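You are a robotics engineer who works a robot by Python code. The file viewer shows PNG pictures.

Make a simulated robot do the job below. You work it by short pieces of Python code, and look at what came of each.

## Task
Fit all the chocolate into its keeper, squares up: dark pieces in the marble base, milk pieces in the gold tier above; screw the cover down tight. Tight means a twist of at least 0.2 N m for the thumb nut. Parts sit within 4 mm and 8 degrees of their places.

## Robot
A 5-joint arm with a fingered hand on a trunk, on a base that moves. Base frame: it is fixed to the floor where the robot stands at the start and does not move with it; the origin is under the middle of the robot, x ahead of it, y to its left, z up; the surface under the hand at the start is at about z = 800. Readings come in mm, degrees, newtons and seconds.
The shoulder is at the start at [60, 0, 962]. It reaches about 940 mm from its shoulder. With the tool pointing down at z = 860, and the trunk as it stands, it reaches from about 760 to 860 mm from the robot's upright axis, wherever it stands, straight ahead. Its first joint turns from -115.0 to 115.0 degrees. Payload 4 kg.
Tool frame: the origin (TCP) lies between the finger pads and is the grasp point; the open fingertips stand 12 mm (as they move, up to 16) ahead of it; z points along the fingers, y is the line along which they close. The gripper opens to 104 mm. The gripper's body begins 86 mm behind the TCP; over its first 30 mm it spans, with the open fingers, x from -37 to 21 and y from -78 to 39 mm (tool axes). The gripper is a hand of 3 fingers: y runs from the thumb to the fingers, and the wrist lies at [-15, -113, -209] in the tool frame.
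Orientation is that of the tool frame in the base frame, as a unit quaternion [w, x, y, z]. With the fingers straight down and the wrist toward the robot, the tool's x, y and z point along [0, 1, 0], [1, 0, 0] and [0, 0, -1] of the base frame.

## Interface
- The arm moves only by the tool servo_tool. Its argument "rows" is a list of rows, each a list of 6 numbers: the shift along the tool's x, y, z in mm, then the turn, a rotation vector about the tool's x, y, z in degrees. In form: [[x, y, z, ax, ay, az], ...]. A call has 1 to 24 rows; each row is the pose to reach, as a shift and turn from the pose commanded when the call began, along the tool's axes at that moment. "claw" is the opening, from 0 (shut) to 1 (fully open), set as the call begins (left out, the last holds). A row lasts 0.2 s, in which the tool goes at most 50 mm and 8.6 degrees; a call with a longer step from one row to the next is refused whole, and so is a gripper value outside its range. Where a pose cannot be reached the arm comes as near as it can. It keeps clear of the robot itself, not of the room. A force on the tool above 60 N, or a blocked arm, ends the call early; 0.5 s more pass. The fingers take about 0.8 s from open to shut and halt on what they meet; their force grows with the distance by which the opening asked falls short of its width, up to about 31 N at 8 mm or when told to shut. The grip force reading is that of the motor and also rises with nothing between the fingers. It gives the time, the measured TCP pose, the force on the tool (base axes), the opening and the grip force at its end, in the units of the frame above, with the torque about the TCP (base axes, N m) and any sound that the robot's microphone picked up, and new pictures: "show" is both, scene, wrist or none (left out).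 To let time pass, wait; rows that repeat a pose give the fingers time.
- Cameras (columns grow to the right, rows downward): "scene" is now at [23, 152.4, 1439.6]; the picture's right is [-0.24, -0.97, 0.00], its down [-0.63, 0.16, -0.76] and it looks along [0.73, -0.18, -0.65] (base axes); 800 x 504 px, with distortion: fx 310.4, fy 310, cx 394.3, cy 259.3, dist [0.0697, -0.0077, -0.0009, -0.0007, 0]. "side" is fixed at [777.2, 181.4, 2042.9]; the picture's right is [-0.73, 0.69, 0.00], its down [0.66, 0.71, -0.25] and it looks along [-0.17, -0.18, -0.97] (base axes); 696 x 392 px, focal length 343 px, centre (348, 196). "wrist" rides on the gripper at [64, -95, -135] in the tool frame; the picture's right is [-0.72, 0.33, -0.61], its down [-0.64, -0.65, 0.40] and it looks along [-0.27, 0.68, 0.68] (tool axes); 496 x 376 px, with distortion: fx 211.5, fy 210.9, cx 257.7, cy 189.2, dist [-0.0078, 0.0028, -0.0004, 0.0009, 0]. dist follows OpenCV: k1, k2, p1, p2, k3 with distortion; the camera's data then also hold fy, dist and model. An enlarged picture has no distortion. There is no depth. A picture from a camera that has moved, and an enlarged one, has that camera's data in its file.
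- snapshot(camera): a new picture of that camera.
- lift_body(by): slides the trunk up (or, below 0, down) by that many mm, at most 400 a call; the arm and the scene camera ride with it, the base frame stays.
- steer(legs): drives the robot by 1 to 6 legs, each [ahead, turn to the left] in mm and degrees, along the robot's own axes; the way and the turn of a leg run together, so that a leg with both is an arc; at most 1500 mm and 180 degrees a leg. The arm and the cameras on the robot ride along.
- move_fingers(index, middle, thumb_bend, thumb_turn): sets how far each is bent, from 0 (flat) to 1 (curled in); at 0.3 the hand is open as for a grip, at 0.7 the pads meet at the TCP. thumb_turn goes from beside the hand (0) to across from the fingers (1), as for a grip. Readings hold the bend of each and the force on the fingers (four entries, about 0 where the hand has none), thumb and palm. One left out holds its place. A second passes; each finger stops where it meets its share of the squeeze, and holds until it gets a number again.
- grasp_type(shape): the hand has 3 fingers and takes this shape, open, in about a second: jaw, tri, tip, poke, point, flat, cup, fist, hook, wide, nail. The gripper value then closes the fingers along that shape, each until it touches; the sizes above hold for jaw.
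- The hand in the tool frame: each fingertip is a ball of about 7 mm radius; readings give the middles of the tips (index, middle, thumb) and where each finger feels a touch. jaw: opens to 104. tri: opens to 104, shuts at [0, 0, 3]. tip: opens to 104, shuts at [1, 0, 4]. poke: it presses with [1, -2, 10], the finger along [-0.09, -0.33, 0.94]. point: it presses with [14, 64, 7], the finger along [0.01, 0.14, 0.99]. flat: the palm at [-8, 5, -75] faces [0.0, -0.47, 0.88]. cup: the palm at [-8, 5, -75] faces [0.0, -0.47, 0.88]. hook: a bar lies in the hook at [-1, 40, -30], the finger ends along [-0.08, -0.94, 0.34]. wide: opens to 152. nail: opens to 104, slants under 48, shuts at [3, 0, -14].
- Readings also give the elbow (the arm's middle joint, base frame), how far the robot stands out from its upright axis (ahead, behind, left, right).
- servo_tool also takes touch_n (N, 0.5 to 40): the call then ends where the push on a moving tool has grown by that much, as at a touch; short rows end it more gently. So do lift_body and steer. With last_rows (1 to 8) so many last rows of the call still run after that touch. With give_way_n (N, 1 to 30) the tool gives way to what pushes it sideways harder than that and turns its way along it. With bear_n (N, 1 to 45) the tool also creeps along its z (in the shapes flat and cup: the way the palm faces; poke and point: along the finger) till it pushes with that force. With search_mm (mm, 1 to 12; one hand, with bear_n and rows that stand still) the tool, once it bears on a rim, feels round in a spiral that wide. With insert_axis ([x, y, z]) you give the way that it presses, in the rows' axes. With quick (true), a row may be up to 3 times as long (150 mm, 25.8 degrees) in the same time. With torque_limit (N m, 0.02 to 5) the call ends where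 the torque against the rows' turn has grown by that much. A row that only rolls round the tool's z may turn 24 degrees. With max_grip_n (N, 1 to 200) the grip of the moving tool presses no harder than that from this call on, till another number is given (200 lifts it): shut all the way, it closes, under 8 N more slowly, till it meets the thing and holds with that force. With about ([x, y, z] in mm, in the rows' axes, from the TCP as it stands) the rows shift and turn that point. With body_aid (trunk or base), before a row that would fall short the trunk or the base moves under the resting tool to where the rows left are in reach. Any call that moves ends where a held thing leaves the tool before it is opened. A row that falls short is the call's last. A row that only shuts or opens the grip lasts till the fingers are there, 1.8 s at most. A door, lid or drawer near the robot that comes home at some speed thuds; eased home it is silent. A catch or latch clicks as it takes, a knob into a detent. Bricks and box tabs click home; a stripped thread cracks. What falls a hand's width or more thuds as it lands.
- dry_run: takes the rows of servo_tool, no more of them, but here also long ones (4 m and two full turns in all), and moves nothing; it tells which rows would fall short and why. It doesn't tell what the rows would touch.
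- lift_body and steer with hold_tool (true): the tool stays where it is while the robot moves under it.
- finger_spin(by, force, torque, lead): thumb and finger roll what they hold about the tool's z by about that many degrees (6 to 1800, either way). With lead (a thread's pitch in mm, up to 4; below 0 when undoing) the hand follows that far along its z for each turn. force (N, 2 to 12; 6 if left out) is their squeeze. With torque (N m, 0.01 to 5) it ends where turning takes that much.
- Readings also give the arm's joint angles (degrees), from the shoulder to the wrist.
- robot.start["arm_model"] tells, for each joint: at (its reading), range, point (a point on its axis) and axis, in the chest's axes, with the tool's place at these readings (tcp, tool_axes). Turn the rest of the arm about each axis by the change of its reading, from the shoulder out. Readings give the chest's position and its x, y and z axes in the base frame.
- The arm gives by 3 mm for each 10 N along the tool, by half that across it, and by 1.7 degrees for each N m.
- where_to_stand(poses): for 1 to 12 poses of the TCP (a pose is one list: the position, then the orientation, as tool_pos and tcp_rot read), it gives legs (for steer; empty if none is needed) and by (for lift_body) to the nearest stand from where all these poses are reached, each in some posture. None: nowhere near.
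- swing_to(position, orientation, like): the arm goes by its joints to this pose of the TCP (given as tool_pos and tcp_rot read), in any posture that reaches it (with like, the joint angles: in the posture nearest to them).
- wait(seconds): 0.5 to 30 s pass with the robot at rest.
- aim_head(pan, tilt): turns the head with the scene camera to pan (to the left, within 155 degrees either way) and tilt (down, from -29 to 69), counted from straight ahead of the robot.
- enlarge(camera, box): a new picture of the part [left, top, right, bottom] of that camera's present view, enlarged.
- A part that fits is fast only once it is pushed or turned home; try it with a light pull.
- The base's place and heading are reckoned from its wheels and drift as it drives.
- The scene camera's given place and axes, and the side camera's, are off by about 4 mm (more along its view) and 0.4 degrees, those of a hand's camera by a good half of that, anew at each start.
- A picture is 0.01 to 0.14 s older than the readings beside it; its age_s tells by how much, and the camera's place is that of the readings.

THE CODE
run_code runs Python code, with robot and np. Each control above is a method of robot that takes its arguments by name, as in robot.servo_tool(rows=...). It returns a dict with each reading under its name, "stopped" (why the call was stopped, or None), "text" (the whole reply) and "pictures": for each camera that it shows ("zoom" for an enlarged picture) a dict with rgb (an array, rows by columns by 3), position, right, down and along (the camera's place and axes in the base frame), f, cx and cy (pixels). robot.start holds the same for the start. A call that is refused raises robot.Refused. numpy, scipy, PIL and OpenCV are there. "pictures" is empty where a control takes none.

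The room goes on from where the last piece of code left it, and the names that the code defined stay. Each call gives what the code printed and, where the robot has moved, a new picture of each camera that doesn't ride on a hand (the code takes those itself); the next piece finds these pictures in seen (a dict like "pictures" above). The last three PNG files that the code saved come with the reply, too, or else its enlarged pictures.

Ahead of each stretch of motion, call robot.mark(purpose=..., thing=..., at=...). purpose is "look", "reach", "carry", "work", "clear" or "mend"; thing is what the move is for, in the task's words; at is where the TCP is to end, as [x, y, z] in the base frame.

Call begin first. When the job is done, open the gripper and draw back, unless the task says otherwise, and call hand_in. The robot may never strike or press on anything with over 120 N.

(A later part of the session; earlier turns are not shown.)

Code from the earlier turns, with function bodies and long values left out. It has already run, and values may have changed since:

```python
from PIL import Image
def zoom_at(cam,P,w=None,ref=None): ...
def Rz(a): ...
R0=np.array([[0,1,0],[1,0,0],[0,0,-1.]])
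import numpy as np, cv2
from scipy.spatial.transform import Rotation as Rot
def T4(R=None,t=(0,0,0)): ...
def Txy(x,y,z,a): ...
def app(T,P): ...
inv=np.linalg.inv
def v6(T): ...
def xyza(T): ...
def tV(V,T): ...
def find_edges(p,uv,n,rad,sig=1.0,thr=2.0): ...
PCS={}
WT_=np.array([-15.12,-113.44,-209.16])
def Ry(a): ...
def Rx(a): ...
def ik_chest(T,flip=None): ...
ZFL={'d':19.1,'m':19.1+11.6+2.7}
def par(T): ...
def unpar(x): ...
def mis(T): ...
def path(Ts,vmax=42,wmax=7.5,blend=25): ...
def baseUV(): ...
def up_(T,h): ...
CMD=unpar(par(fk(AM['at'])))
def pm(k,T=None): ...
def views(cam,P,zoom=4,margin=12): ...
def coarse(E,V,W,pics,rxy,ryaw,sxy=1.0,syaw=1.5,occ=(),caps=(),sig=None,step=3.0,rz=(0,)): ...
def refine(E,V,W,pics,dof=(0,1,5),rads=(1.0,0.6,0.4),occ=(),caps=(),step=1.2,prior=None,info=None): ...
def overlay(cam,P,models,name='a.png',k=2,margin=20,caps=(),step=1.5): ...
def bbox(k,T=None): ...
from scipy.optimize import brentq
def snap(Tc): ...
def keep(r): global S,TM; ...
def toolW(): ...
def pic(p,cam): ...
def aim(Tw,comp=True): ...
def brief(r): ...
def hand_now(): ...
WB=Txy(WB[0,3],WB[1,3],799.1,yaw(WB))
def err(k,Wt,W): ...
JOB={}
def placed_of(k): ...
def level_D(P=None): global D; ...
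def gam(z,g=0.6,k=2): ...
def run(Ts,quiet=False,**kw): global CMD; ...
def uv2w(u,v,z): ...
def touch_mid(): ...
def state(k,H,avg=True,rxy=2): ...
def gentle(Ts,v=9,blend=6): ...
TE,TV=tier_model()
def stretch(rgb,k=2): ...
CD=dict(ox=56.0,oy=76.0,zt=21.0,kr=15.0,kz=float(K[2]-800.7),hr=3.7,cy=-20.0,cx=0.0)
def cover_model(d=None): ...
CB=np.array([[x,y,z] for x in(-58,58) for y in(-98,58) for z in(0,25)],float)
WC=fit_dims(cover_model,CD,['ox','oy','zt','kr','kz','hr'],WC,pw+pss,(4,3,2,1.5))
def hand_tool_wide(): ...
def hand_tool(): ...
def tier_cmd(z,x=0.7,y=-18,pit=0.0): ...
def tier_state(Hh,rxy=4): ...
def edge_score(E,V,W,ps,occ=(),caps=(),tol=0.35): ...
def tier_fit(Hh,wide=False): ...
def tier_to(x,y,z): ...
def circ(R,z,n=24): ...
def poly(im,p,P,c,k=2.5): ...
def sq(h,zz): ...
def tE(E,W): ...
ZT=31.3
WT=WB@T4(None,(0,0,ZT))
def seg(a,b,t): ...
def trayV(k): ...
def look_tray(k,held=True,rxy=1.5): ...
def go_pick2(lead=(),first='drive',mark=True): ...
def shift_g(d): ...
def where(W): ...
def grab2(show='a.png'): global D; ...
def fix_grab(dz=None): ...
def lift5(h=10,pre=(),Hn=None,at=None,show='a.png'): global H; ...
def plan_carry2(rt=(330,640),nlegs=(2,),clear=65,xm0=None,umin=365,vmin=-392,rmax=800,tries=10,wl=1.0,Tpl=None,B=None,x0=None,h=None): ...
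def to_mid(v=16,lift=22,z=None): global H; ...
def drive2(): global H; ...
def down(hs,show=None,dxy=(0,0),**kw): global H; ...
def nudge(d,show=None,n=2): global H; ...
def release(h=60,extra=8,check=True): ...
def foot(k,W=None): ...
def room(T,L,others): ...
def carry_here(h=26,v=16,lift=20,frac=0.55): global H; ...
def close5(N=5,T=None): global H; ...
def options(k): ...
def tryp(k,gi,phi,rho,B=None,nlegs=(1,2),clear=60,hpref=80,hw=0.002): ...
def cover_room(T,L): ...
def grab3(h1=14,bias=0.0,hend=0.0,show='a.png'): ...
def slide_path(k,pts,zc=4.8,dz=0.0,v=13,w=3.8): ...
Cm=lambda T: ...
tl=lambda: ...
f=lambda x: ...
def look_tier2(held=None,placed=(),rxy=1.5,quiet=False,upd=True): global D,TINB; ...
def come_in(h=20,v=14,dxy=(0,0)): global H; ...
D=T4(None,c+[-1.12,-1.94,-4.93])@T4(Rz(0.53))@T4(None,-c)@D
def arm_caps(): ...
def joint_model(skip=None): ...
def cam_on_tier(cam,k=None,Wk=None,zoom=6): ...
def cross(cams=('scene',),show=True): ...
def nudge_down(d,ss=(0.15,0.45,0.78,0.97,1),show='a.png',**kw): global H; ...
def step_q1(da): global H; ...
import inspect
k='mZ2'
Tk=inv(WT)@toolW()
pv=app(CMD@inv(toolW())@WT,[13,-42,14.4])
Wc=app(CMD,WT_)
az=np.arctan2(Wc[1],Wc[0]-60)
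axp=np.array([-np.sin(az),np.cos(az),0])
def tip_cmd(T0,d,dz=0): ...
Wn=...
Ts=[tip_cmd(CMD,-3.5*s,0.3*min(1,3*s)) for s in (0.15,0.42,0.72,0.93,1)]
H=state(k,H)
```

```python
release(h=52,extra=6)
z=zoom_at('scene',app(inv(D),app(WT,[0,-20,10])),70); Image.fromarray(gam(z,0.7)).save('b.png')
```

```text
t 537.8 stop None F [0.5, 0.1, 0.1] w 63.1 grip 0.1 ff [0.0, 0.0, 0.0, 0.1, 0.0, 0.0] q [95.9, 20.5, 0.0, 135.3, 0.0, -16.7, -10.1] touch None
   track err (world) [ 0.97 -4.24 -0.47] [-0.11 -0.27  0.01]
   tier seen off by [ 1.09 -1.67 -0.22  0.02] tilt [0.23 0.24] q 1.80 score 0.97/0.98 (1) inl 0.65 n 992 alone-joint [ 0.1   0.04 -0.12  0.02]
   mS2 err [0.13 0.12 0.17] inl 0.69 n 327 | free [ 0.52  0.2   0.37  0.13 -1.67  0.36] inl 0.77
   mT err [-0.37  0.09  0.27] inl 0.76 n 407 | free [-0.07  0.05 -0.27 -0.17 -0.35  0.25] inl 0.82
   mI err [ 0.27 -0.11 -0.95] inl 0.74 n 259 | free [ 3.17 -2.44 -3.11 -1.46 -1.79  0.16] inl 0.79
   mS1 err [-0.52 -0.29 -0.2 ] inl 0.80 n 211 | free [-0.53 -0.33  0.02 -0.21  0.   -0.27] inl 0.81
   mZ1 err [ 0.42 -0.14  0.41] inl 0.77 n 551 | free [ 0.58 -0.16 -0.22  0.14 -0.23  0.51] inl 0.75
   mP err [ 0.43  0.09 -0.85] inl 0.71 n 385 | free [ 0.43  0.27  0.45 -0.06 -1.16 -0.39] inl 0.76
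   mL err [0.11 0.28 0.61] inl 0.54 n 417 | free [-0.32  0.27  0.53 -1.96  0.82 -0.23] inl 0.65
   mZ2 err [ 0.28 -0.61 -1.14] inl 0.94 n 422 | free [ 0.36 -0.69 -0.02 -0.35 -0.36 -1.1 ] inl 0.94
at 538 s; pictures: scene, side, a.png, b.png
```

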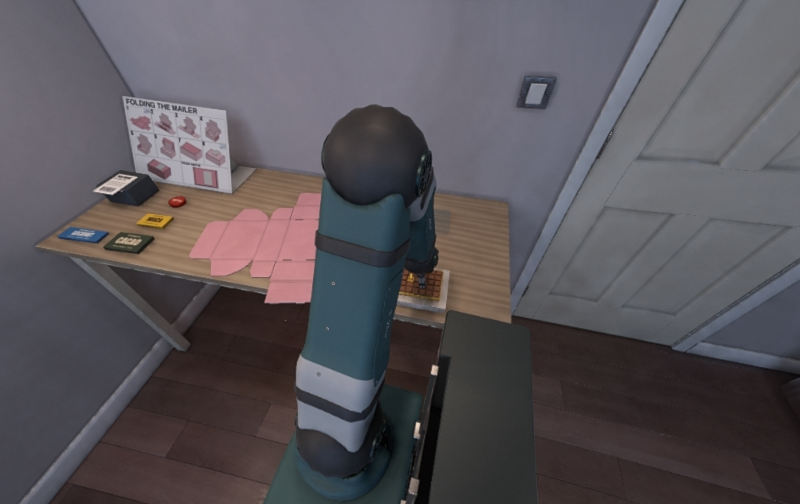

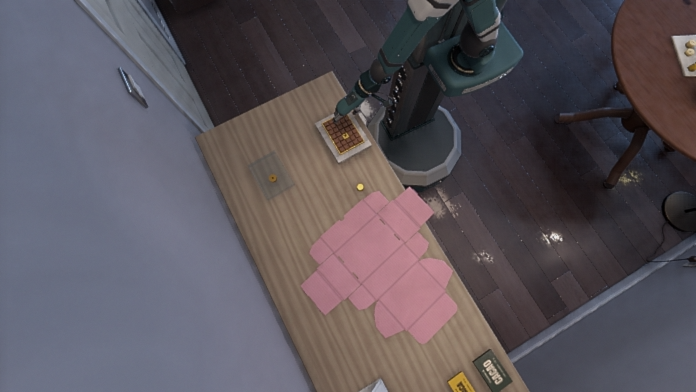

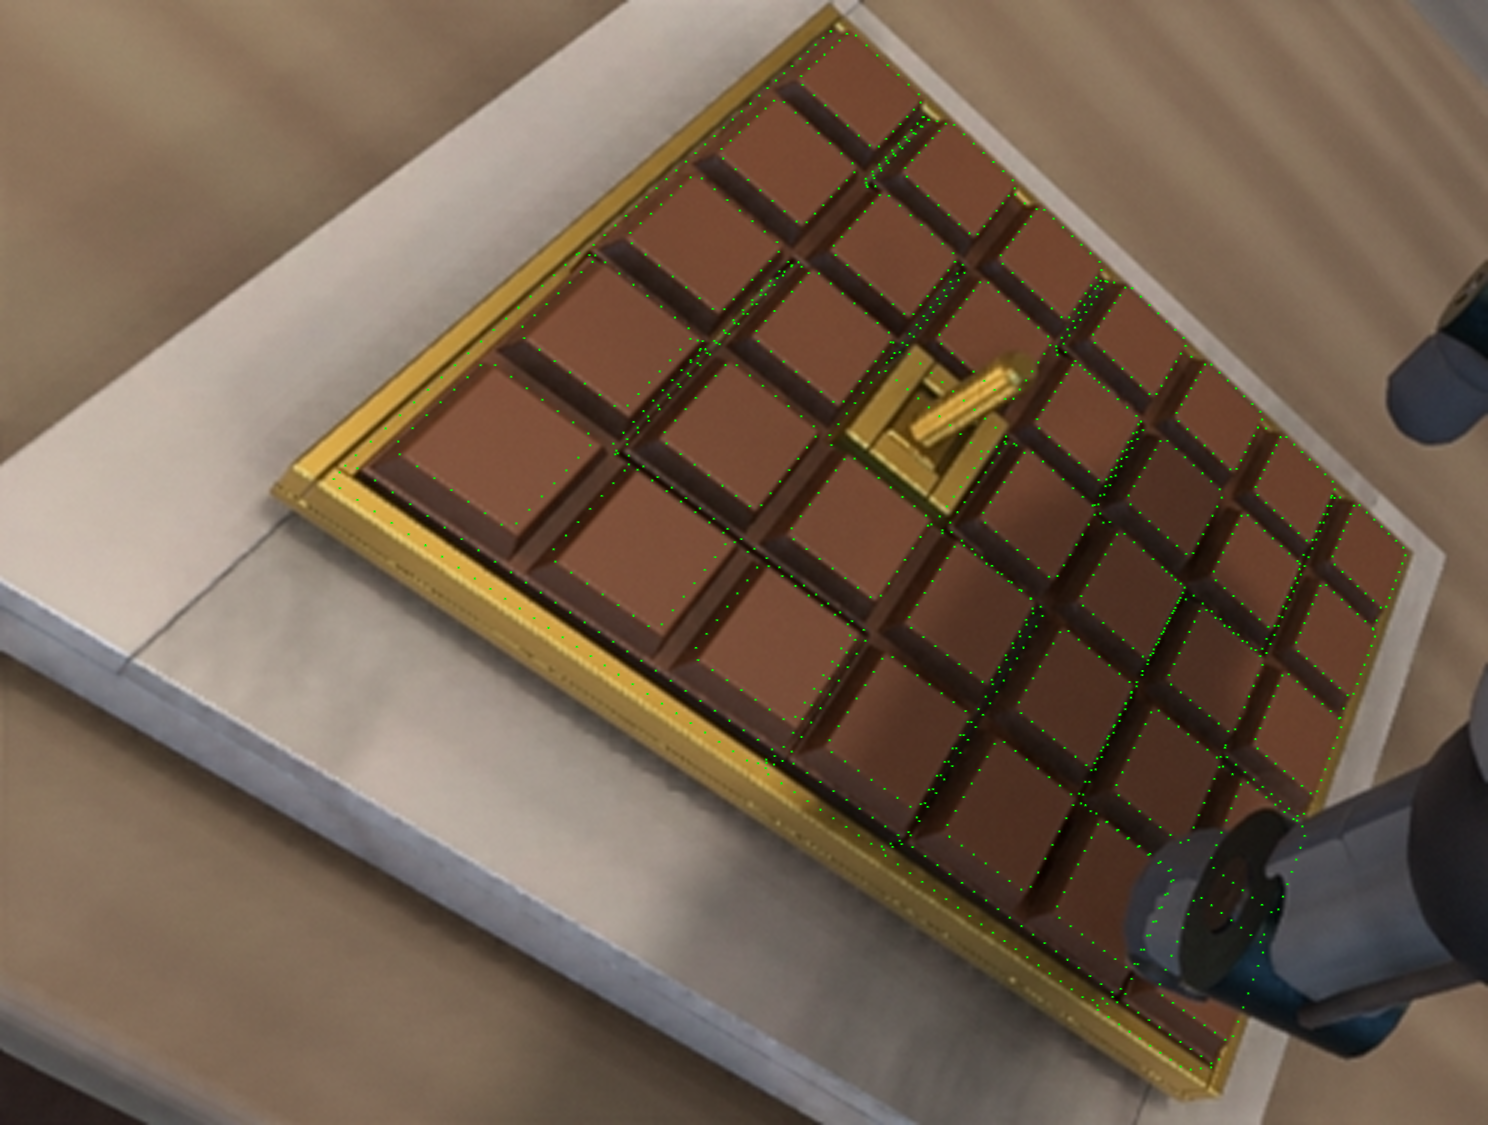

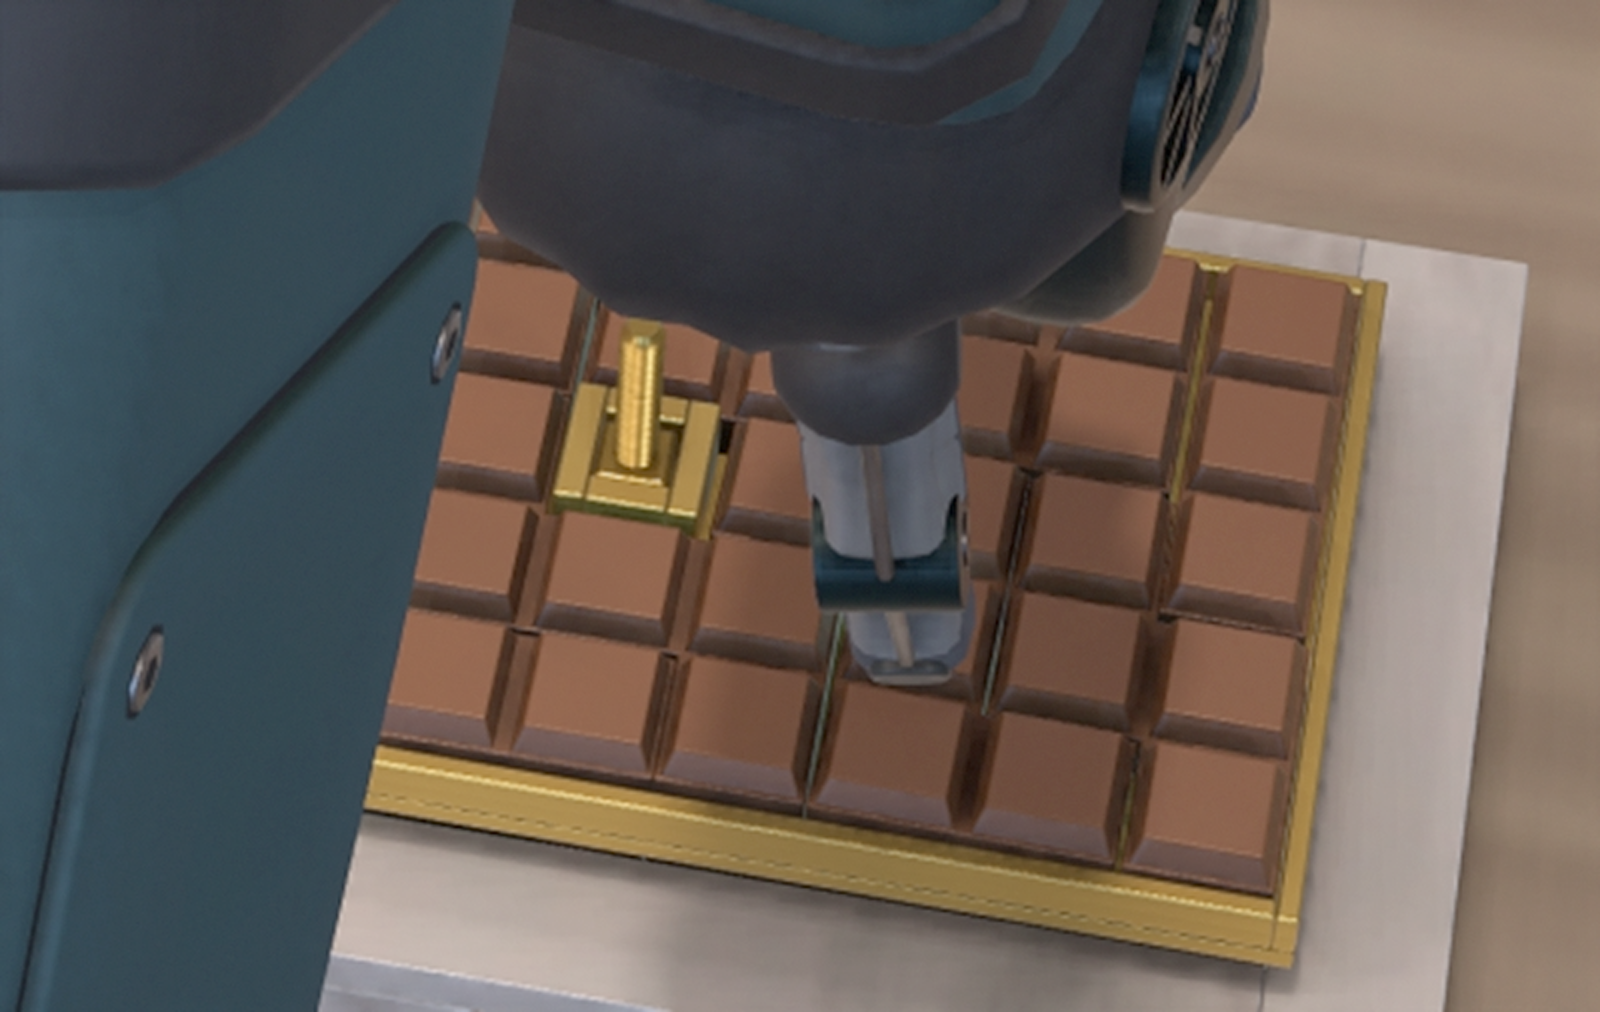

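```python
print(CD)
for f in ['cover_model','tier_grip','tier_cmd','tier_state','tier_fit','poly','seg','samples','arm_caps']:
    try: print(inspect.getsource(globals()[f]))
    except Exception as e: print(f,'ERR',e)
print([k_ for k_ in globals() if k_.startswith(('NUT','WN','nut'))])
Image.fromarray(gam(zoom_at('side',app(WC,[0,-20,15]),75),0.7)).save('a.png')
Image.fromarray(gam(zoom_at('side',uv2w(496,87,810),20),0.7)).save('b.png')
Image.fromarray(gam(zoom_at('scene',app(inv(D),uv2w(496,87,810)),30),0.7)).save('c.png')
```

```text
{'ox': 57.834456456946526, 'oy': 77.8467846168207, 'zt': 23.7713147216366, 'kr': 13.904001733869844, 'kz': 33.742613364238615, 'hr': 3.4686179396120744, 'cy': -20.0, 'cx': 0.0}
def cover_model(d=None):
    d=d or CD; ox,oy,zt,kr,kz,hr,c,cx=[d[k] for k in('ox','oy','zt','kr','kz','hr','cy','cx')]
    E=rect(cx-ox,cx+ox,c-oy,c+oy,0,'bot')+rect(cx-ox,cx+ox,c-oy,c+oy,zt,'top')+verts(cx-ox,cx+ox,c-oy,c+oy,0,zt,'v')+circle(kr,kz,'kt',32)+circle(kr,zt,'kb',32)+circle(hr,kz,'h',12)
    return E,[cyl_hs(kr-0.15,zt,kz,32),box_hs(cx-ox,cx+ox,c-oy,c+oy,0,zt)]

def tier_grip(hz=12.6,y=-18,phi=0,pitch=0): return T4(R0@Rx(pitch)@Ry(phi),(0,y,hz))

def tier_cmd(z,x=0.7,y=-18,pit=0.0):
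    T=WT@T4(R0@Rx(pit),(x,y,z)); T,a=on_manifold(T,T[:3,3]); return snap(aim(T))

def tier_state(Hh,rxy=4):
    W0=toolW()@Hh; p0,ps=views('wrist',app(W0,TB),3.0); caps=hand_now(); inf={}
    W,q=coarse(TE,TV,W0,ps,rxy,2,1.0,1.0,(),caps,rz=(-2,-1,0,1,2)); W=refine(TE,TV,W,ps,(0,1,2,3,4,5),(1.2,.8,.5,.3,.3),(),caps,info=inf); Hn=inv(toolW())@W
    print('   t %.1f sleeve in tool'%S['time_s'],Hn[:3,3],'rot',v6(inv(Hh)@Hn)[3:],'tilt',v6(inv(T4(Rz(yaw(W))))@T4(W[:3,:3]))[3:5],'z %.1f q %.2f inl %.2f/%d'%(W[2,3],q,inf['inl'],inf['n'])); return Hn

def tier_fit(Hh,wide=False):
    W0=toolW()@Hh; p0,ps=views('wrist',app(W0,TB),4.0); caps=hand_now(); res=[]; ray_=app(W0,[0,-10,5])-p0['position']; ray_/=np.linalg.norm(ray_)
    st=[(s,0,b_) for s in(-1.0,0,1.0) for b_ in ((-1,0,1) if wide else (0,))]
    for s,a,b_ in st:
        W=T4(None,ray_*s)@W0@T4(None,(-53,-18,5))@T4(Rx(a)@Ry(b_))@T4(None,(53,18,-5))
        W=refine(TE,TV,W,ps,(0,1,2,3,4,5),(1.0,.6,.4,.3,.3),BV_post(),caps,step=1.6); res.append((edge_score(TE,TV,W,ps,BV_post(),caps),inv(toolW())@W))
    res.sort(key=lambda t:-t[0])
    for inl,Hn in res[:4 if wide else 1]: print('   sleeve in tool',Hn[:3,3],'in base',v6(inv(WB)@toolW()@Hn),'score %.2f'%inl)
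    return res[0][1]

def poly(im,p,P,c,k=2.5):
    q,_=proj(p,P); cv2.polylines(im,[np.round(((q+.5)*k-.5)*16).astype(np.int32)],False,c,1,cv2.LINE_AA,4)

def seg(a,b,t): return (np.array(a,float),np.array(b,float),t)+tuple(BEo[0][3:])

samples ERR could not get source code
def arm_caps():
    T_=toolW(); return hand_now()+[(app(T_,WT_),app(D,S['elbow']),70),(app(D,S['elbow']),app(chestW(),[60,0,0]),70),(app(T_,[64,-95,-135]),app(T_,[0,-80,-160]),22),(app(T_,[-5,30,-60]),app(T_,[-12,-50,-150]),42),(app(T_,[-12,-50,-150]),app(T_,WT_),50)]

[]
at 538 s; pictures: a.png, b.png, c.png
```

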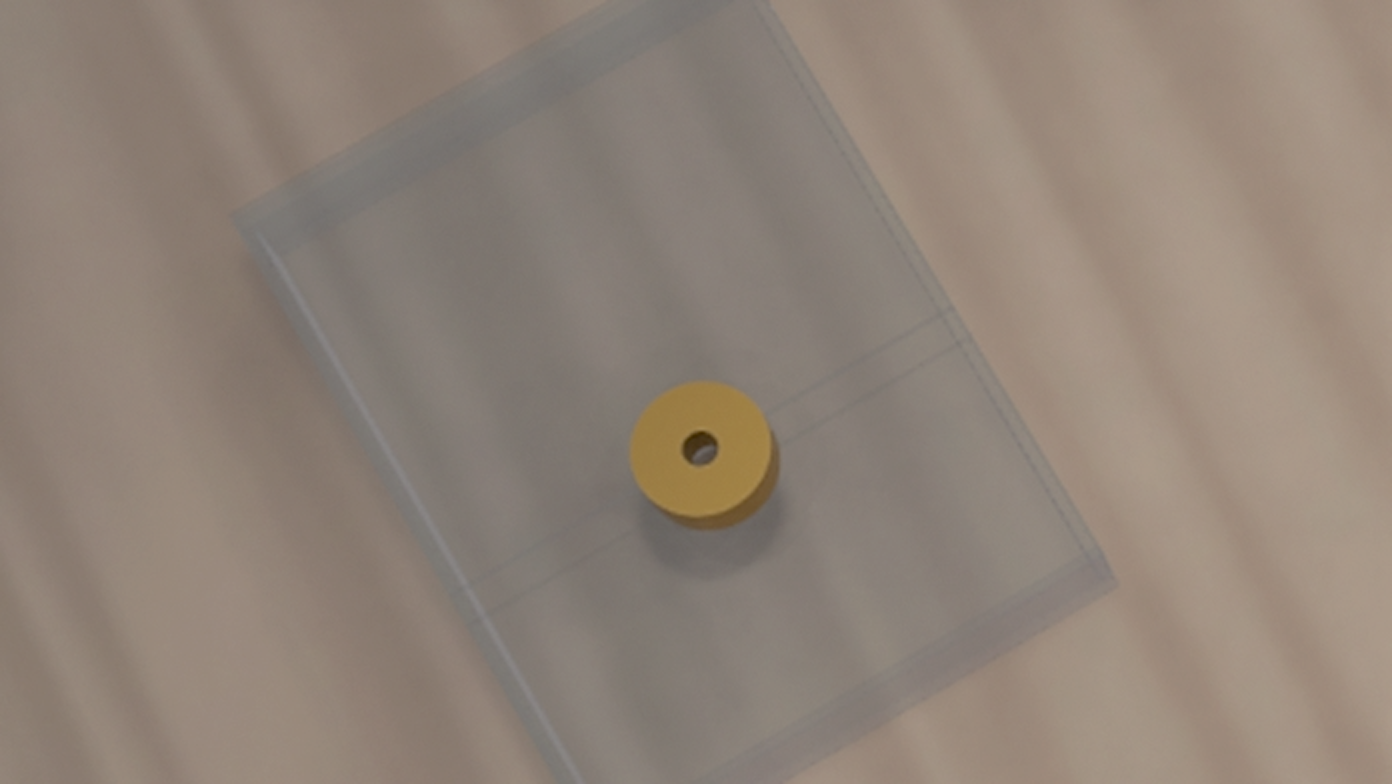

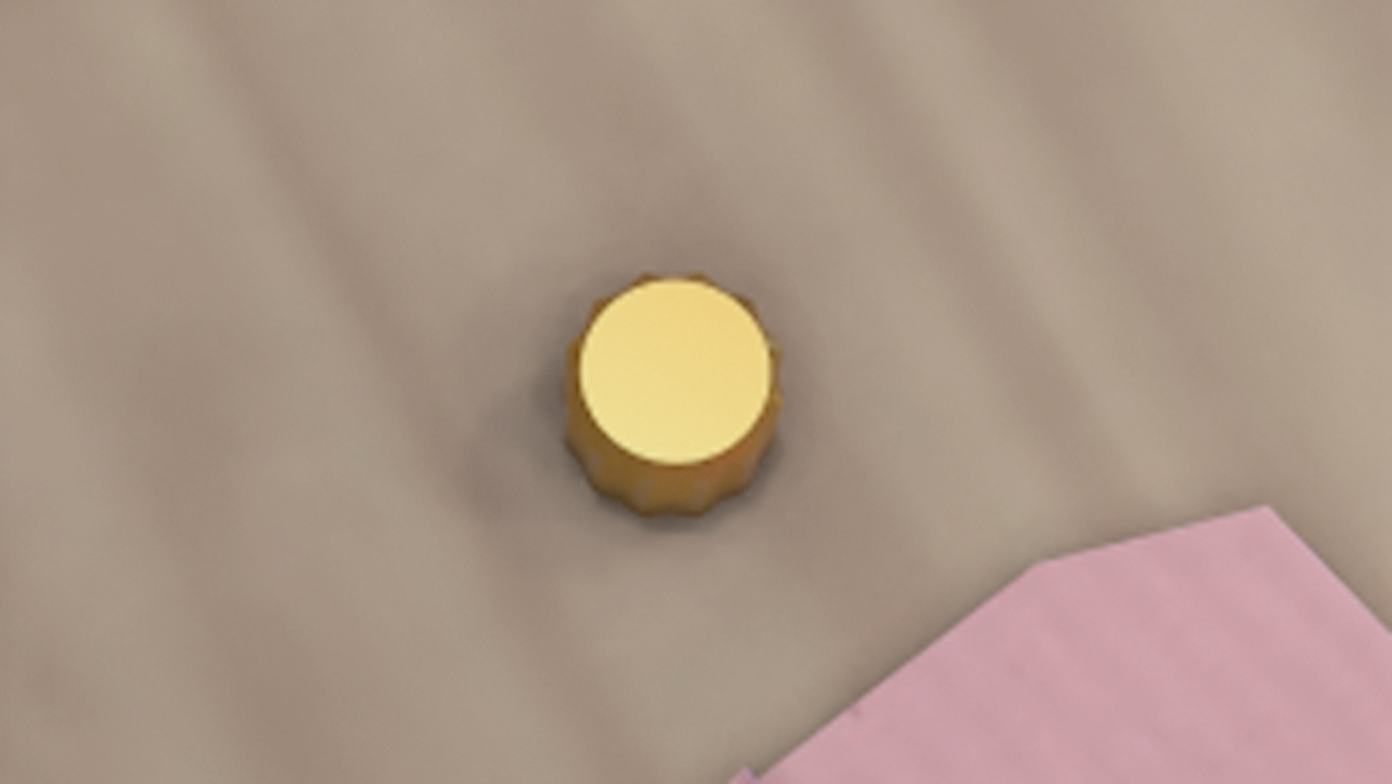

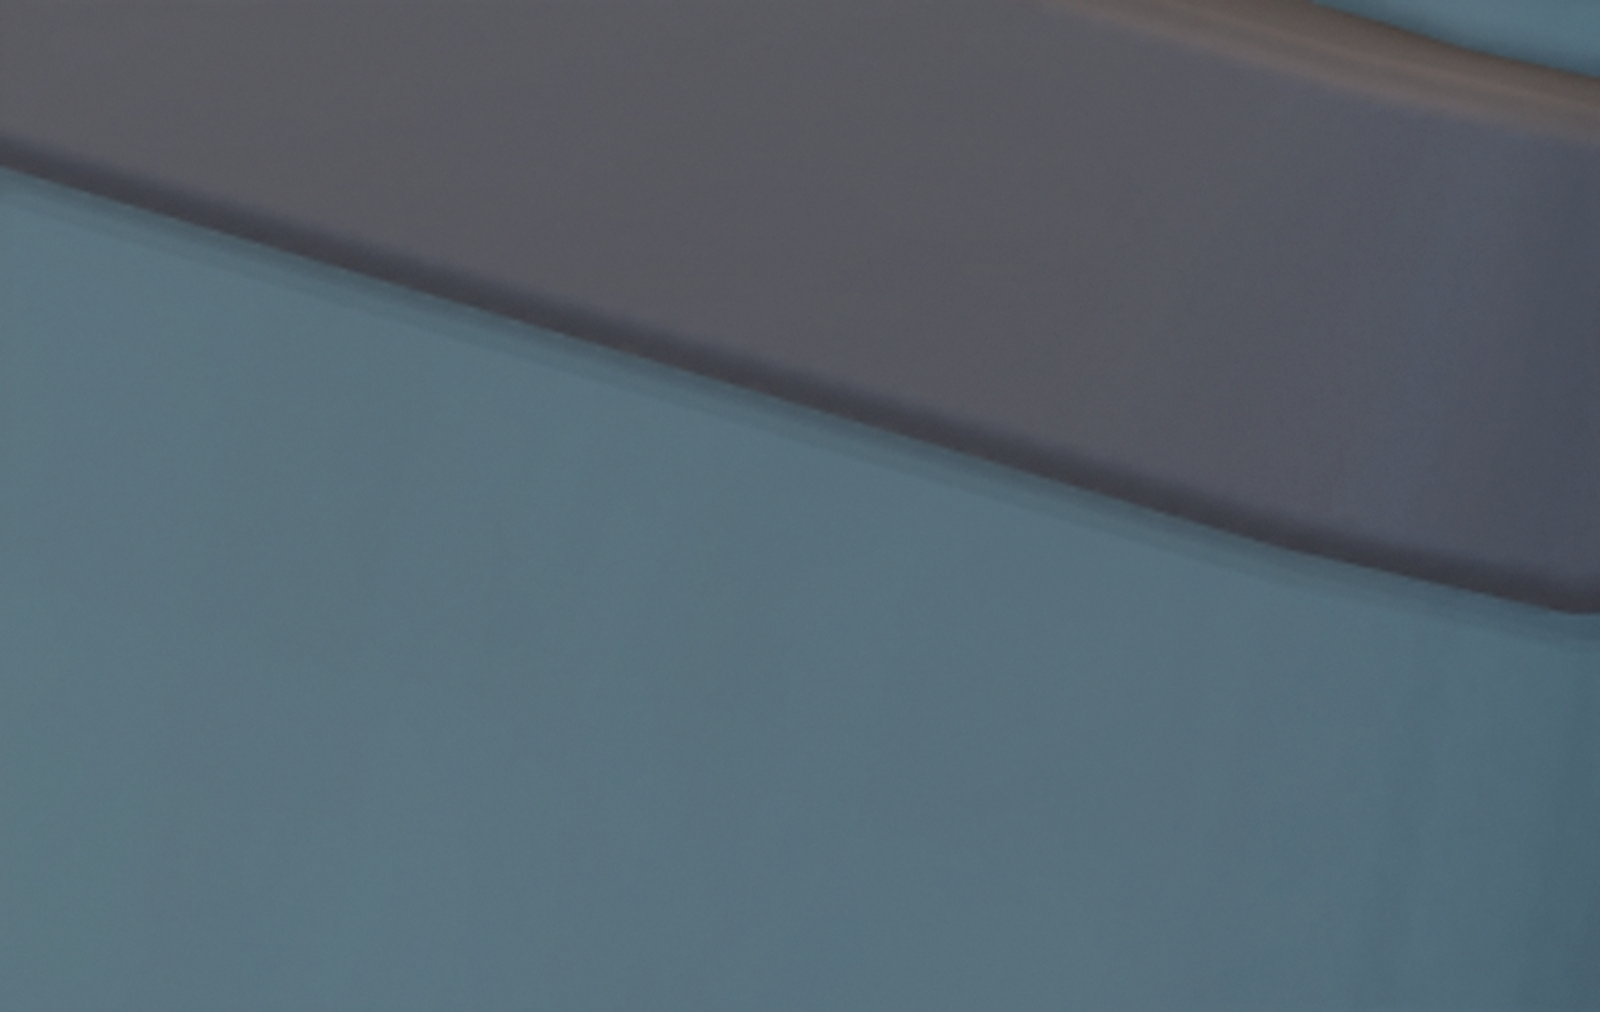

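```python
level_D(); print(baseUV(),xyza(WC),xyza(WB),xyza(WT))
CE,CV=cover_model()
WCt=WB@T4(None,(0,0,25.5))
def cgrip(phi,hz=16.5,y=-15,x=0.0,pitch=0): return T4(R0@Rx(pitch)@Ry(phi),(x,y,hz))
for nm,Wc_ in(('pick',WC),('place',WCt)):
    ph=brentq(lambda p:mis(aim(Wc_@cgrip(p))),-30,30); T=aim(Wc_@cgrip(ph)); print(nm,'lean %.2f'%ph,par(T),ik_chest(snap(T))[0],ik_chest(snap(up_(T,75)))[0])
```

```text
[ -32.31 -153.51   87.86] [ 717.05 -281.25  800.7   -11.46] [ 409.44 -215.8   799.1   -13.07] [ 409.44 -215.8   830.4   -13.07]
pick lean -3.75 [ 793.14  -88.86 -294.12  142.95   -5.78] [89.69 79.77  0.   33.85  0.   29.32 -5.78] [89.69 71.38  0.   37.97  0.   33.59 -5.78]
place lean -4.48 [ 479.04  -90.98 -270.22  142.9    -6.99] [ 92.27  33.21   0.   128.06   0.   -18.38  -6.99] [ 92.27  21.08   0.   128.96   0.    -7.15  -6.99]
at 538 s; pictures: none, as the robot has not moved
```

```python
Tg=WC@cgrip(-3.75); robot.mark(purpose='reach',thing='cover',at=[float(a) for a in (inv(D)@Tg)[:3,3]])
r=keep(robot.grasp_type(shape='wide')); brief(r); hand_tool=hand_tool_wide
T2=snap(aim(up_(Tg,62))); x0=par(CMD); x2=par(T2); xm=x0+(x2-x0)*0.45; xm[2]=x0[2]+3
r=run(path([CMD,unpar(xm),T2],vmax=42,blend=40),claw=0.92); assert not r['stopped']
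level_D(toolW()[:3,3])
overlay('wrist',app(WC,CB),[(tE(CE,WC),tV(CV,WC),(0,255,0))],'a.png',k=3,margin=20,step=2)
```

```text
t 538.7 stop None F [-0.3, 0.4, -0.8] w 150.1 grip 0.1 ff [0.0, 0.0, 0.1, 0.0, 0.0, 0.1] q [95.9, 20.5, 0.0, 135.3, 0.0, -16.7, -10.1] touch None
  t 541.2 stop None F [0.9, -0.3, -0.2] w 140.5 grip 0.1 ff [0.0, 0.0, 0.0, 0.0, 0.0, 0.0] q [89.8, 72.2, 0.0, 38.6, 0.0, 32.0, -6.2] touch None
   track err (world) [ 1.1  -2.38  0.62] [-0.09 -0.23 -0.22]
at 541 s; pictures: scene, side, a.png
```

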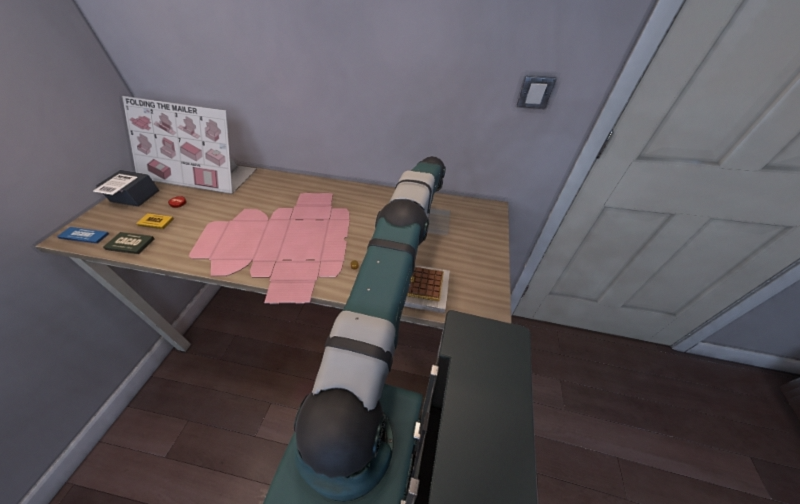

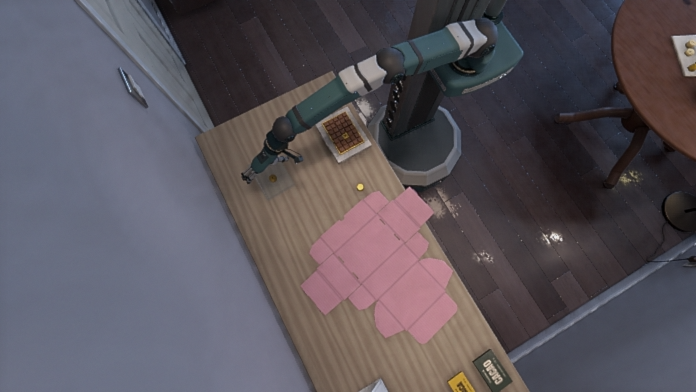

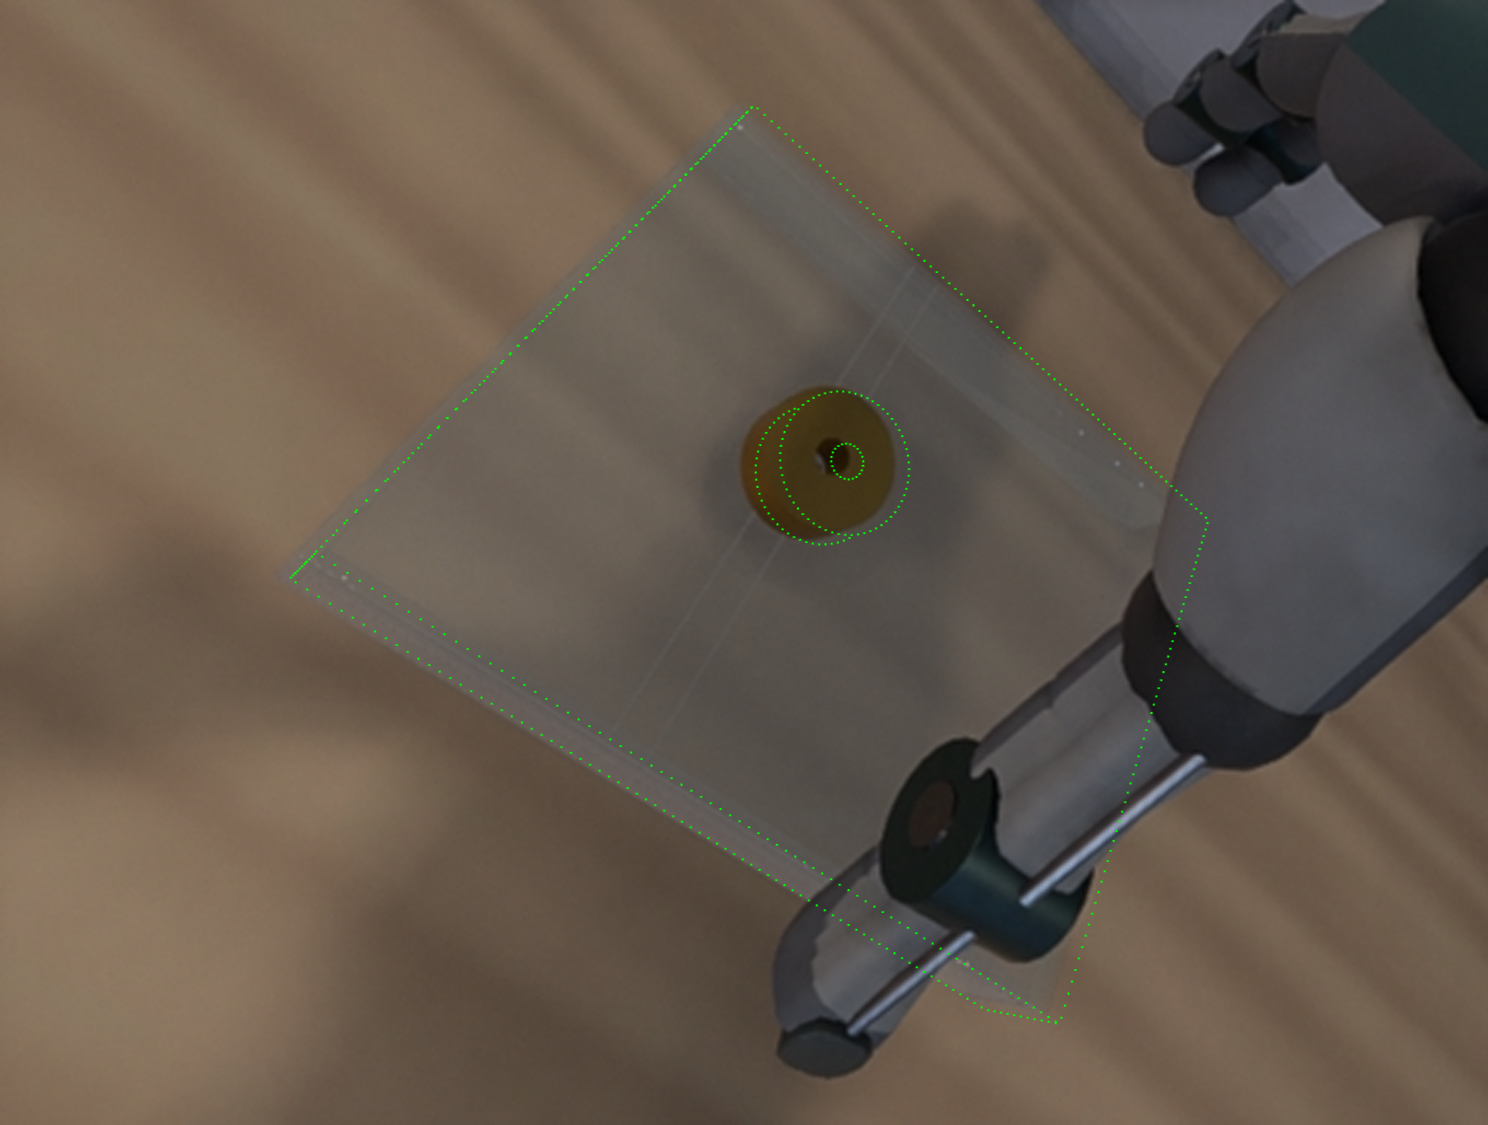

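```python
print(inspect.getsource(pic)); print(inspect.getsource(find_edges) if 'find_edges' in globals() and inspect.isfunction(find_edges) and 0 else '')
def look_cover(W,rxy=5,dof=(0,1,2,5),occ=(),show='a.png',zoom=3.0,prior=None):
    p0,ps=views('wrist',app(W,CB),zoom); caps=hand_now(); inf={}; KE=[e for e in CE if e[2] in('kt','kb','h')]
    if rxy:
        Wk,q=coarse(KE,CV,W,ps,rxy,0,0.7,1.0,occ,caps,step=1.5); W=Wk
        W,q=coarse(CE,CV,W,ps,1.0,2,0.5,0.5,occ,caps)
    W=refine(CE,CV,W,ps,dof,(1.5,1.0,.6,.5),occ,caps,step=1.0,info=inf,prior=prior); print('   cover',xyza(W),'inl %.2f n %d med %.2f'%(inf['inl'],inf['n'],inf['med']))
    if show:
        p=overlay('wrist',app(W,CB),[(tE(CE,W),tV(CV,W),(0,255,0))],None,k=3,margin=20,step=3); Image.fromarray(np.clip((p.astype(float)-35)*2.0,0,255).astype(np.uint8)).save(show)
    return W
Wc=look_cover(WC); print(v6(inv(WC)@Wc)); W6=look_cover(Wc,0,(0,1,2,3,4,5),show=None); print(v6(inv(Wc)@W6))
```

```text
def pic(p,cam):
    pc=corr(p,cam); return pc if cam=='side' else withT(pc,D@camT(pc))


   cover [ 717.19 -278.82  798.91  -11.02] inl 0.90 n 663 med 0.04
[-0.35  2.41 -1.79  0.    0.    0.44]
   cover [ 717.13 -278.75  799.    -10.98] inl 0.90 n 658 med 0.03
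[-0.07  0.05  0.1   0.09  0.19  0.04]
at 541 s; pictures: a.png
```

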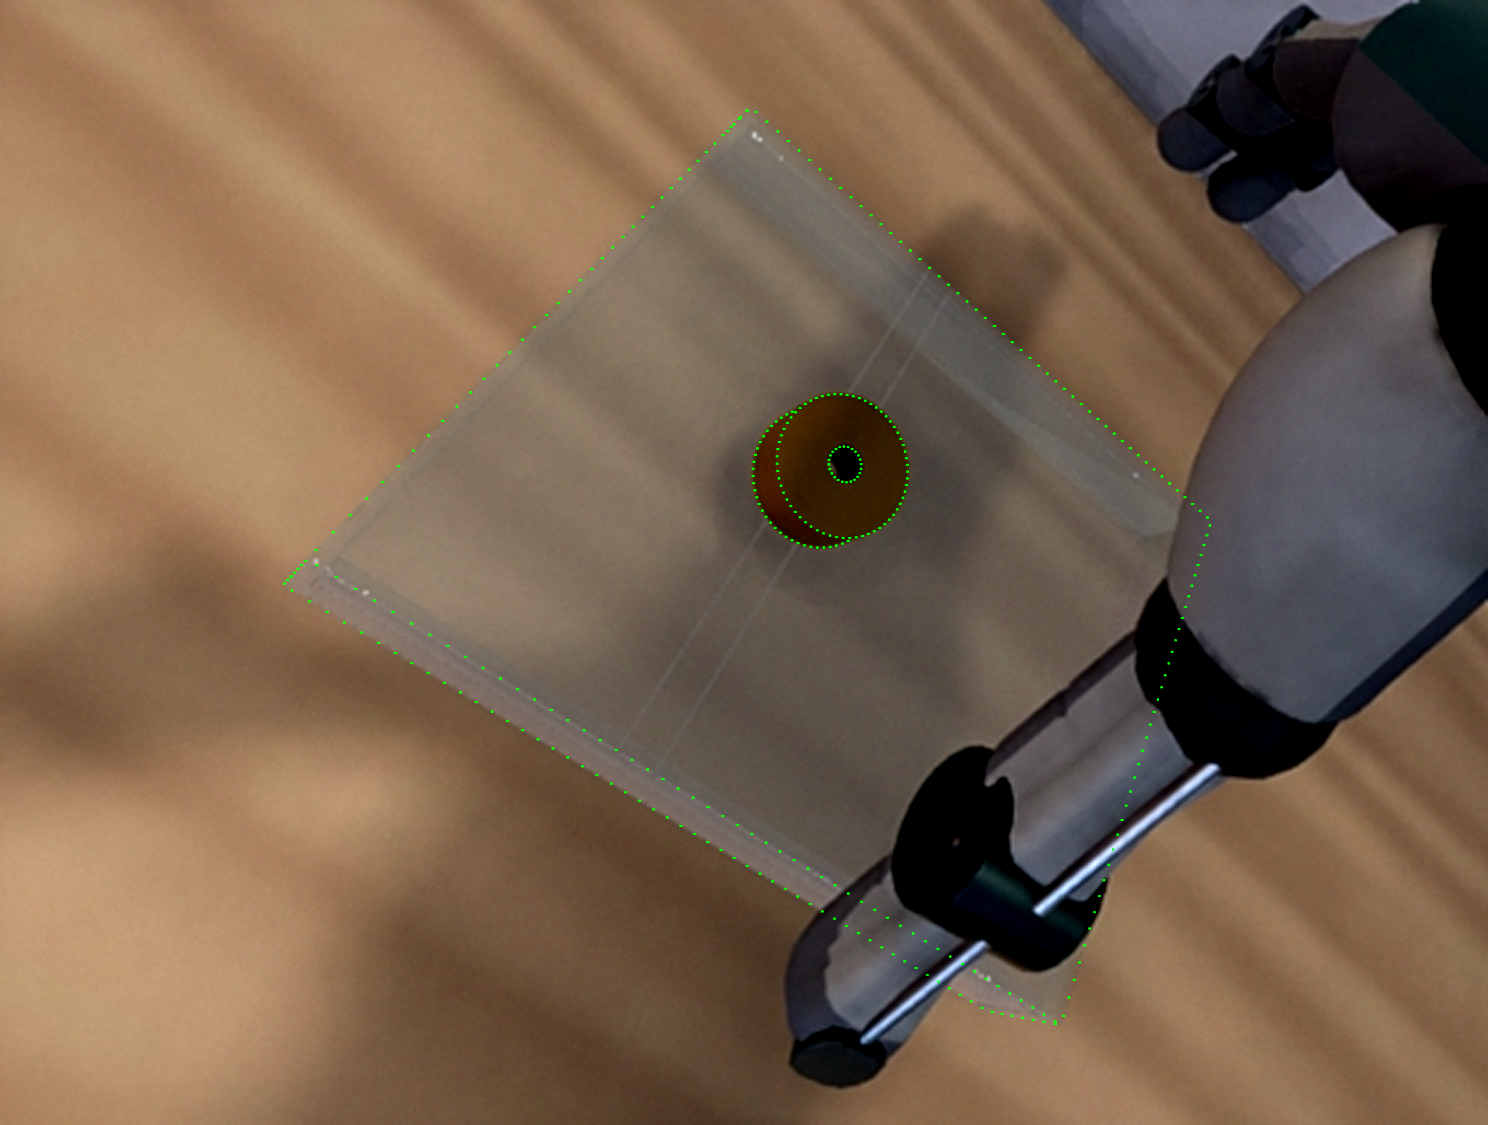

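```python
Wc=Txy(*xyza(W6)); 
def cgoal(W,ph=-4.4,hz=15.0,x=0.0):
    a_=brentq(lambda a:mis(aim(W@T4(None,(0,-15,0))@T4(Rz(a))@T4(None,(0,15,0))@cgrip(ph,hz,x=x))),-10,10); return W@T4(None,(0,-15,0))@T4(Rz(a_))@T4(None,(0,15,0))@cgrip(ph,hz,x=x),a_
Tg,a_=cgoal(Wc); print('yaw off',a_)
r=run(path([CMD,snap(aim(up_(Tg,35))),snap(aim(up_(Tg,1.0)))],vmax=20,blend=10),claw=0.85); assert not r['stopped']
Wc2=look_cover(Wc,3,(0,1,2,3,4,5)); print('tool in cover',(inv(Wc2)@toolW())[:3,3],v6(inv(cgrip(-4.4))@inv(Wc2)@toolW())[3:],[app(inv(Wc2)@toolW(),t).round(1) for t in S['fingertips']])
```

```text
yaw off 0.7506836232888765
  t 542.6 stop None F [-0.7, -0.1, 0.3] w 128.7 grip 0.0 ff [0.1, 0.0, 0.0, 0.1, 0.0, 0.0] q [89.8, 79.4, 0.0, 35.3, 0.0, 28.1, -7.1] touch None
   track err (world) [ 0.82 -2.91 -0.74] [-0.07 -0.04  0.01]
   cover [ 717.1  -279.4   798.12  -11.04] inl 0.87 n 654 med 0.03
tool in cover [ -0.42 -14.97  15.69] [-0.2   0.15 -0.57] [array([71.2, -7.8, 20.7]), array([ 71.7, -25.5,  21. ]), array([-72.1, -15.1,  20.4])]
at 543 s; pictures: scene, side, a.png
```

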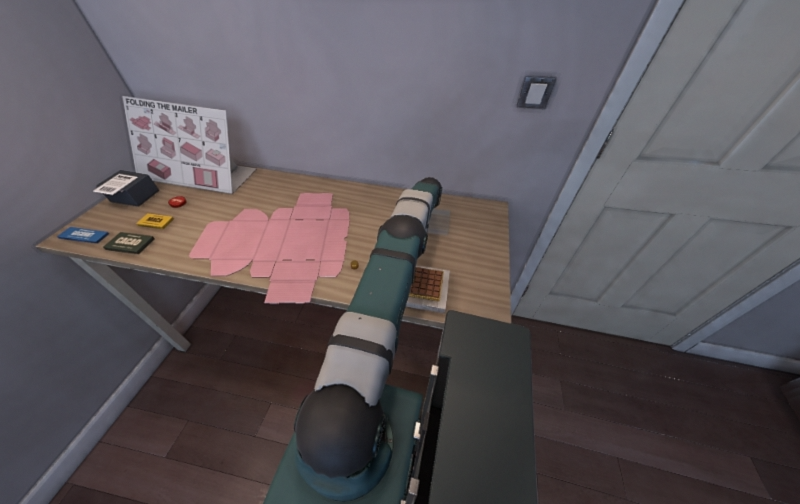

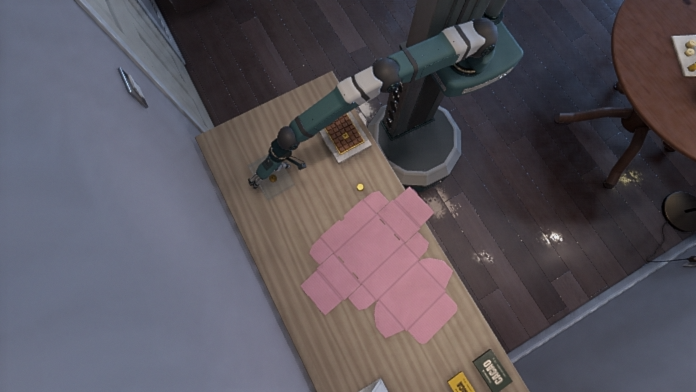

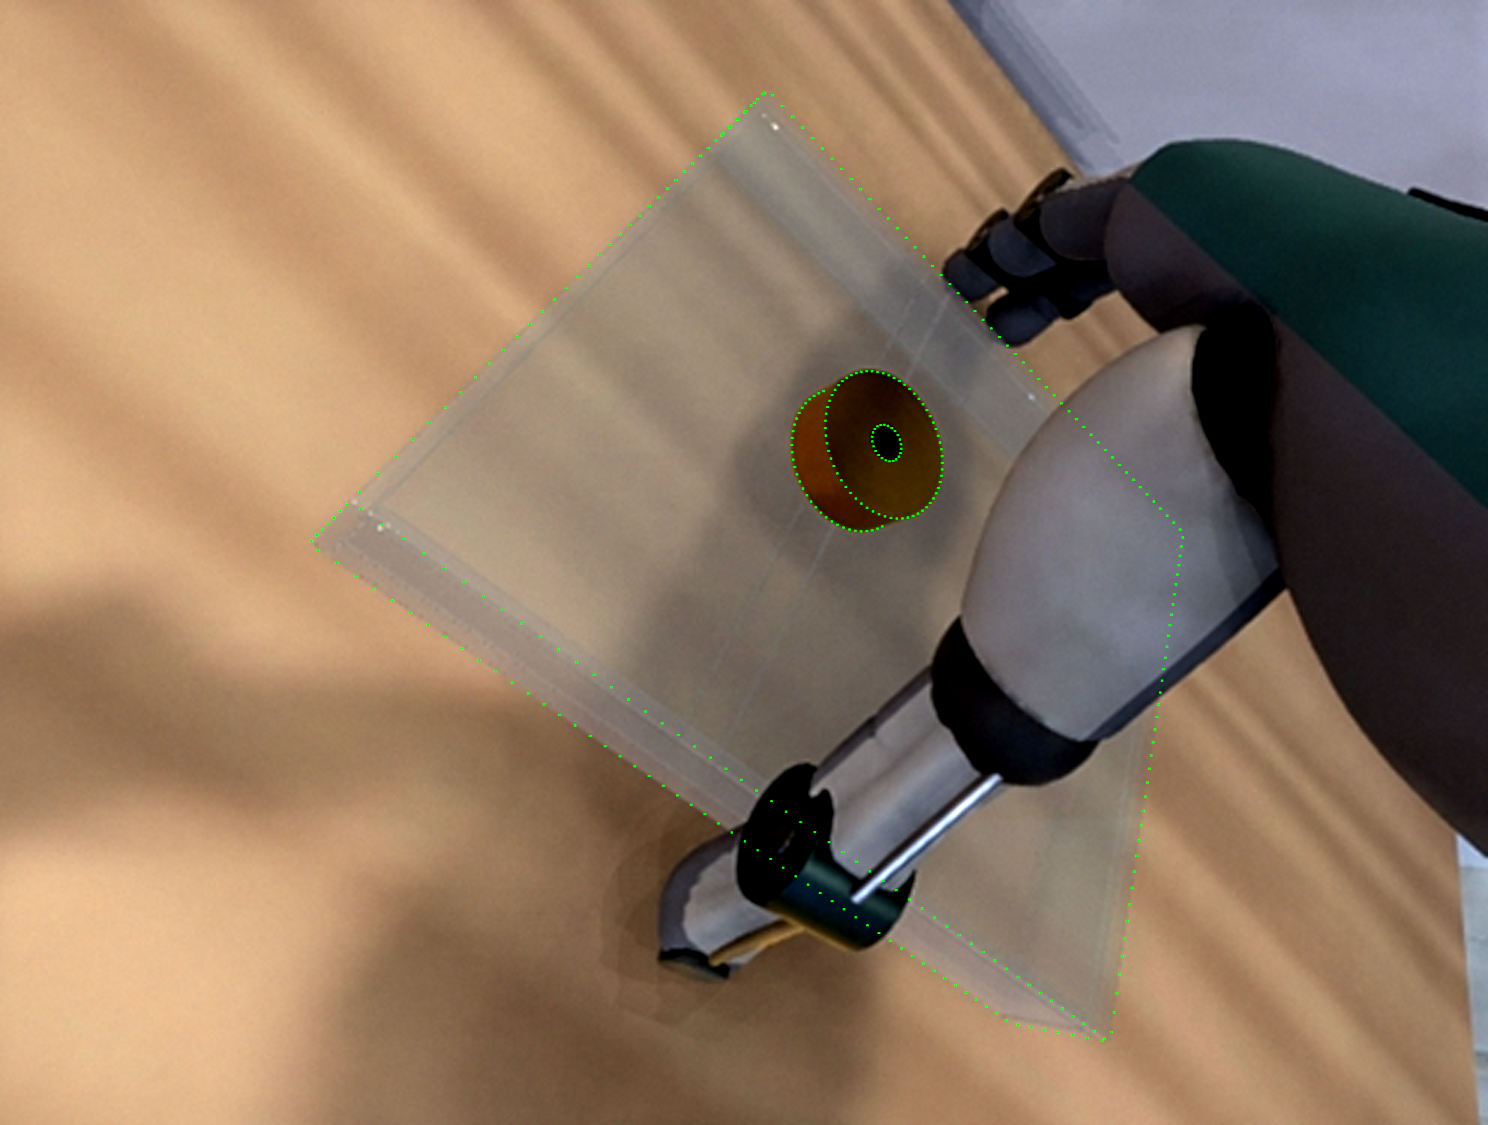

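```python
T=snap(up_(CMD,-1.5)); r=run([T,T,T],claw=0.0,max_grip_n=14); assert not r['stopped']
Wc3=look_cover(Wc2,2,(0,1,2,3,4,5),show=None); HC=inv(toolW())@Wc3; print('tool in cover',inv(HC)[:3,3],v6(inv(cgrip(-4.4))@inv(HC))[3:],[app(inv(HC),t).round(1) for t in S['fingertips']])
if min(S['finger forces'][0],S['finger forces'][1])>1.5 and S['finger forces'][4]>8:
    robot.mark(purpose='carry',thing='cover',at=[float(a) for a in (inv(D)@WCt@inv(HC))[:3,3]])
    r=run(gentle([CMD,snap(up_(CMD,12))],7)); assert not r['stopped']
    Wc3=look_cover(toolW()@HC,2,(0,1,2,3,4,5)); HC=inv(toolW())@Wc3; print('tool in cover',inv(HC)[:3,3],v6(inv(cgrip(-4.4))@inv(HC))[3:],[app(inv(HC),t).round(1) for t in S['fingertips']],S['torque'])
```

```text
t 543.6 stop None F [0.17, -0.15, 0.89] w 117.6 grip 7.6 ff [0.0, 0.6, 0.0, 0.0, 0.0, 0.0] q [89.8, 79.5, 0.0, 35.1, 0.0, 27.9, -7.1] touch [None, [-10.8, 54.0, 3.7], None]
   track err (world) [ 1.15 -2.24  0.93] [-0.19 -0.1  -0.04]
   cover [ 714.81 -278.07  799.15  -11.03] inl 0.91 n 785 med 0.04
tool in cover [  2.34 -15.08  14.76] [-0.31  0.08 -0.61] [array([68.6, -9.1, 15.7]), array([ 63.4, -25.5,  13.1]), array([-68.9, -16.5,  19.8])]
at 544 s; pictures: scene, side, 3813_zoom.png, 3814_zoom.png, 3815_zoom.png
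```

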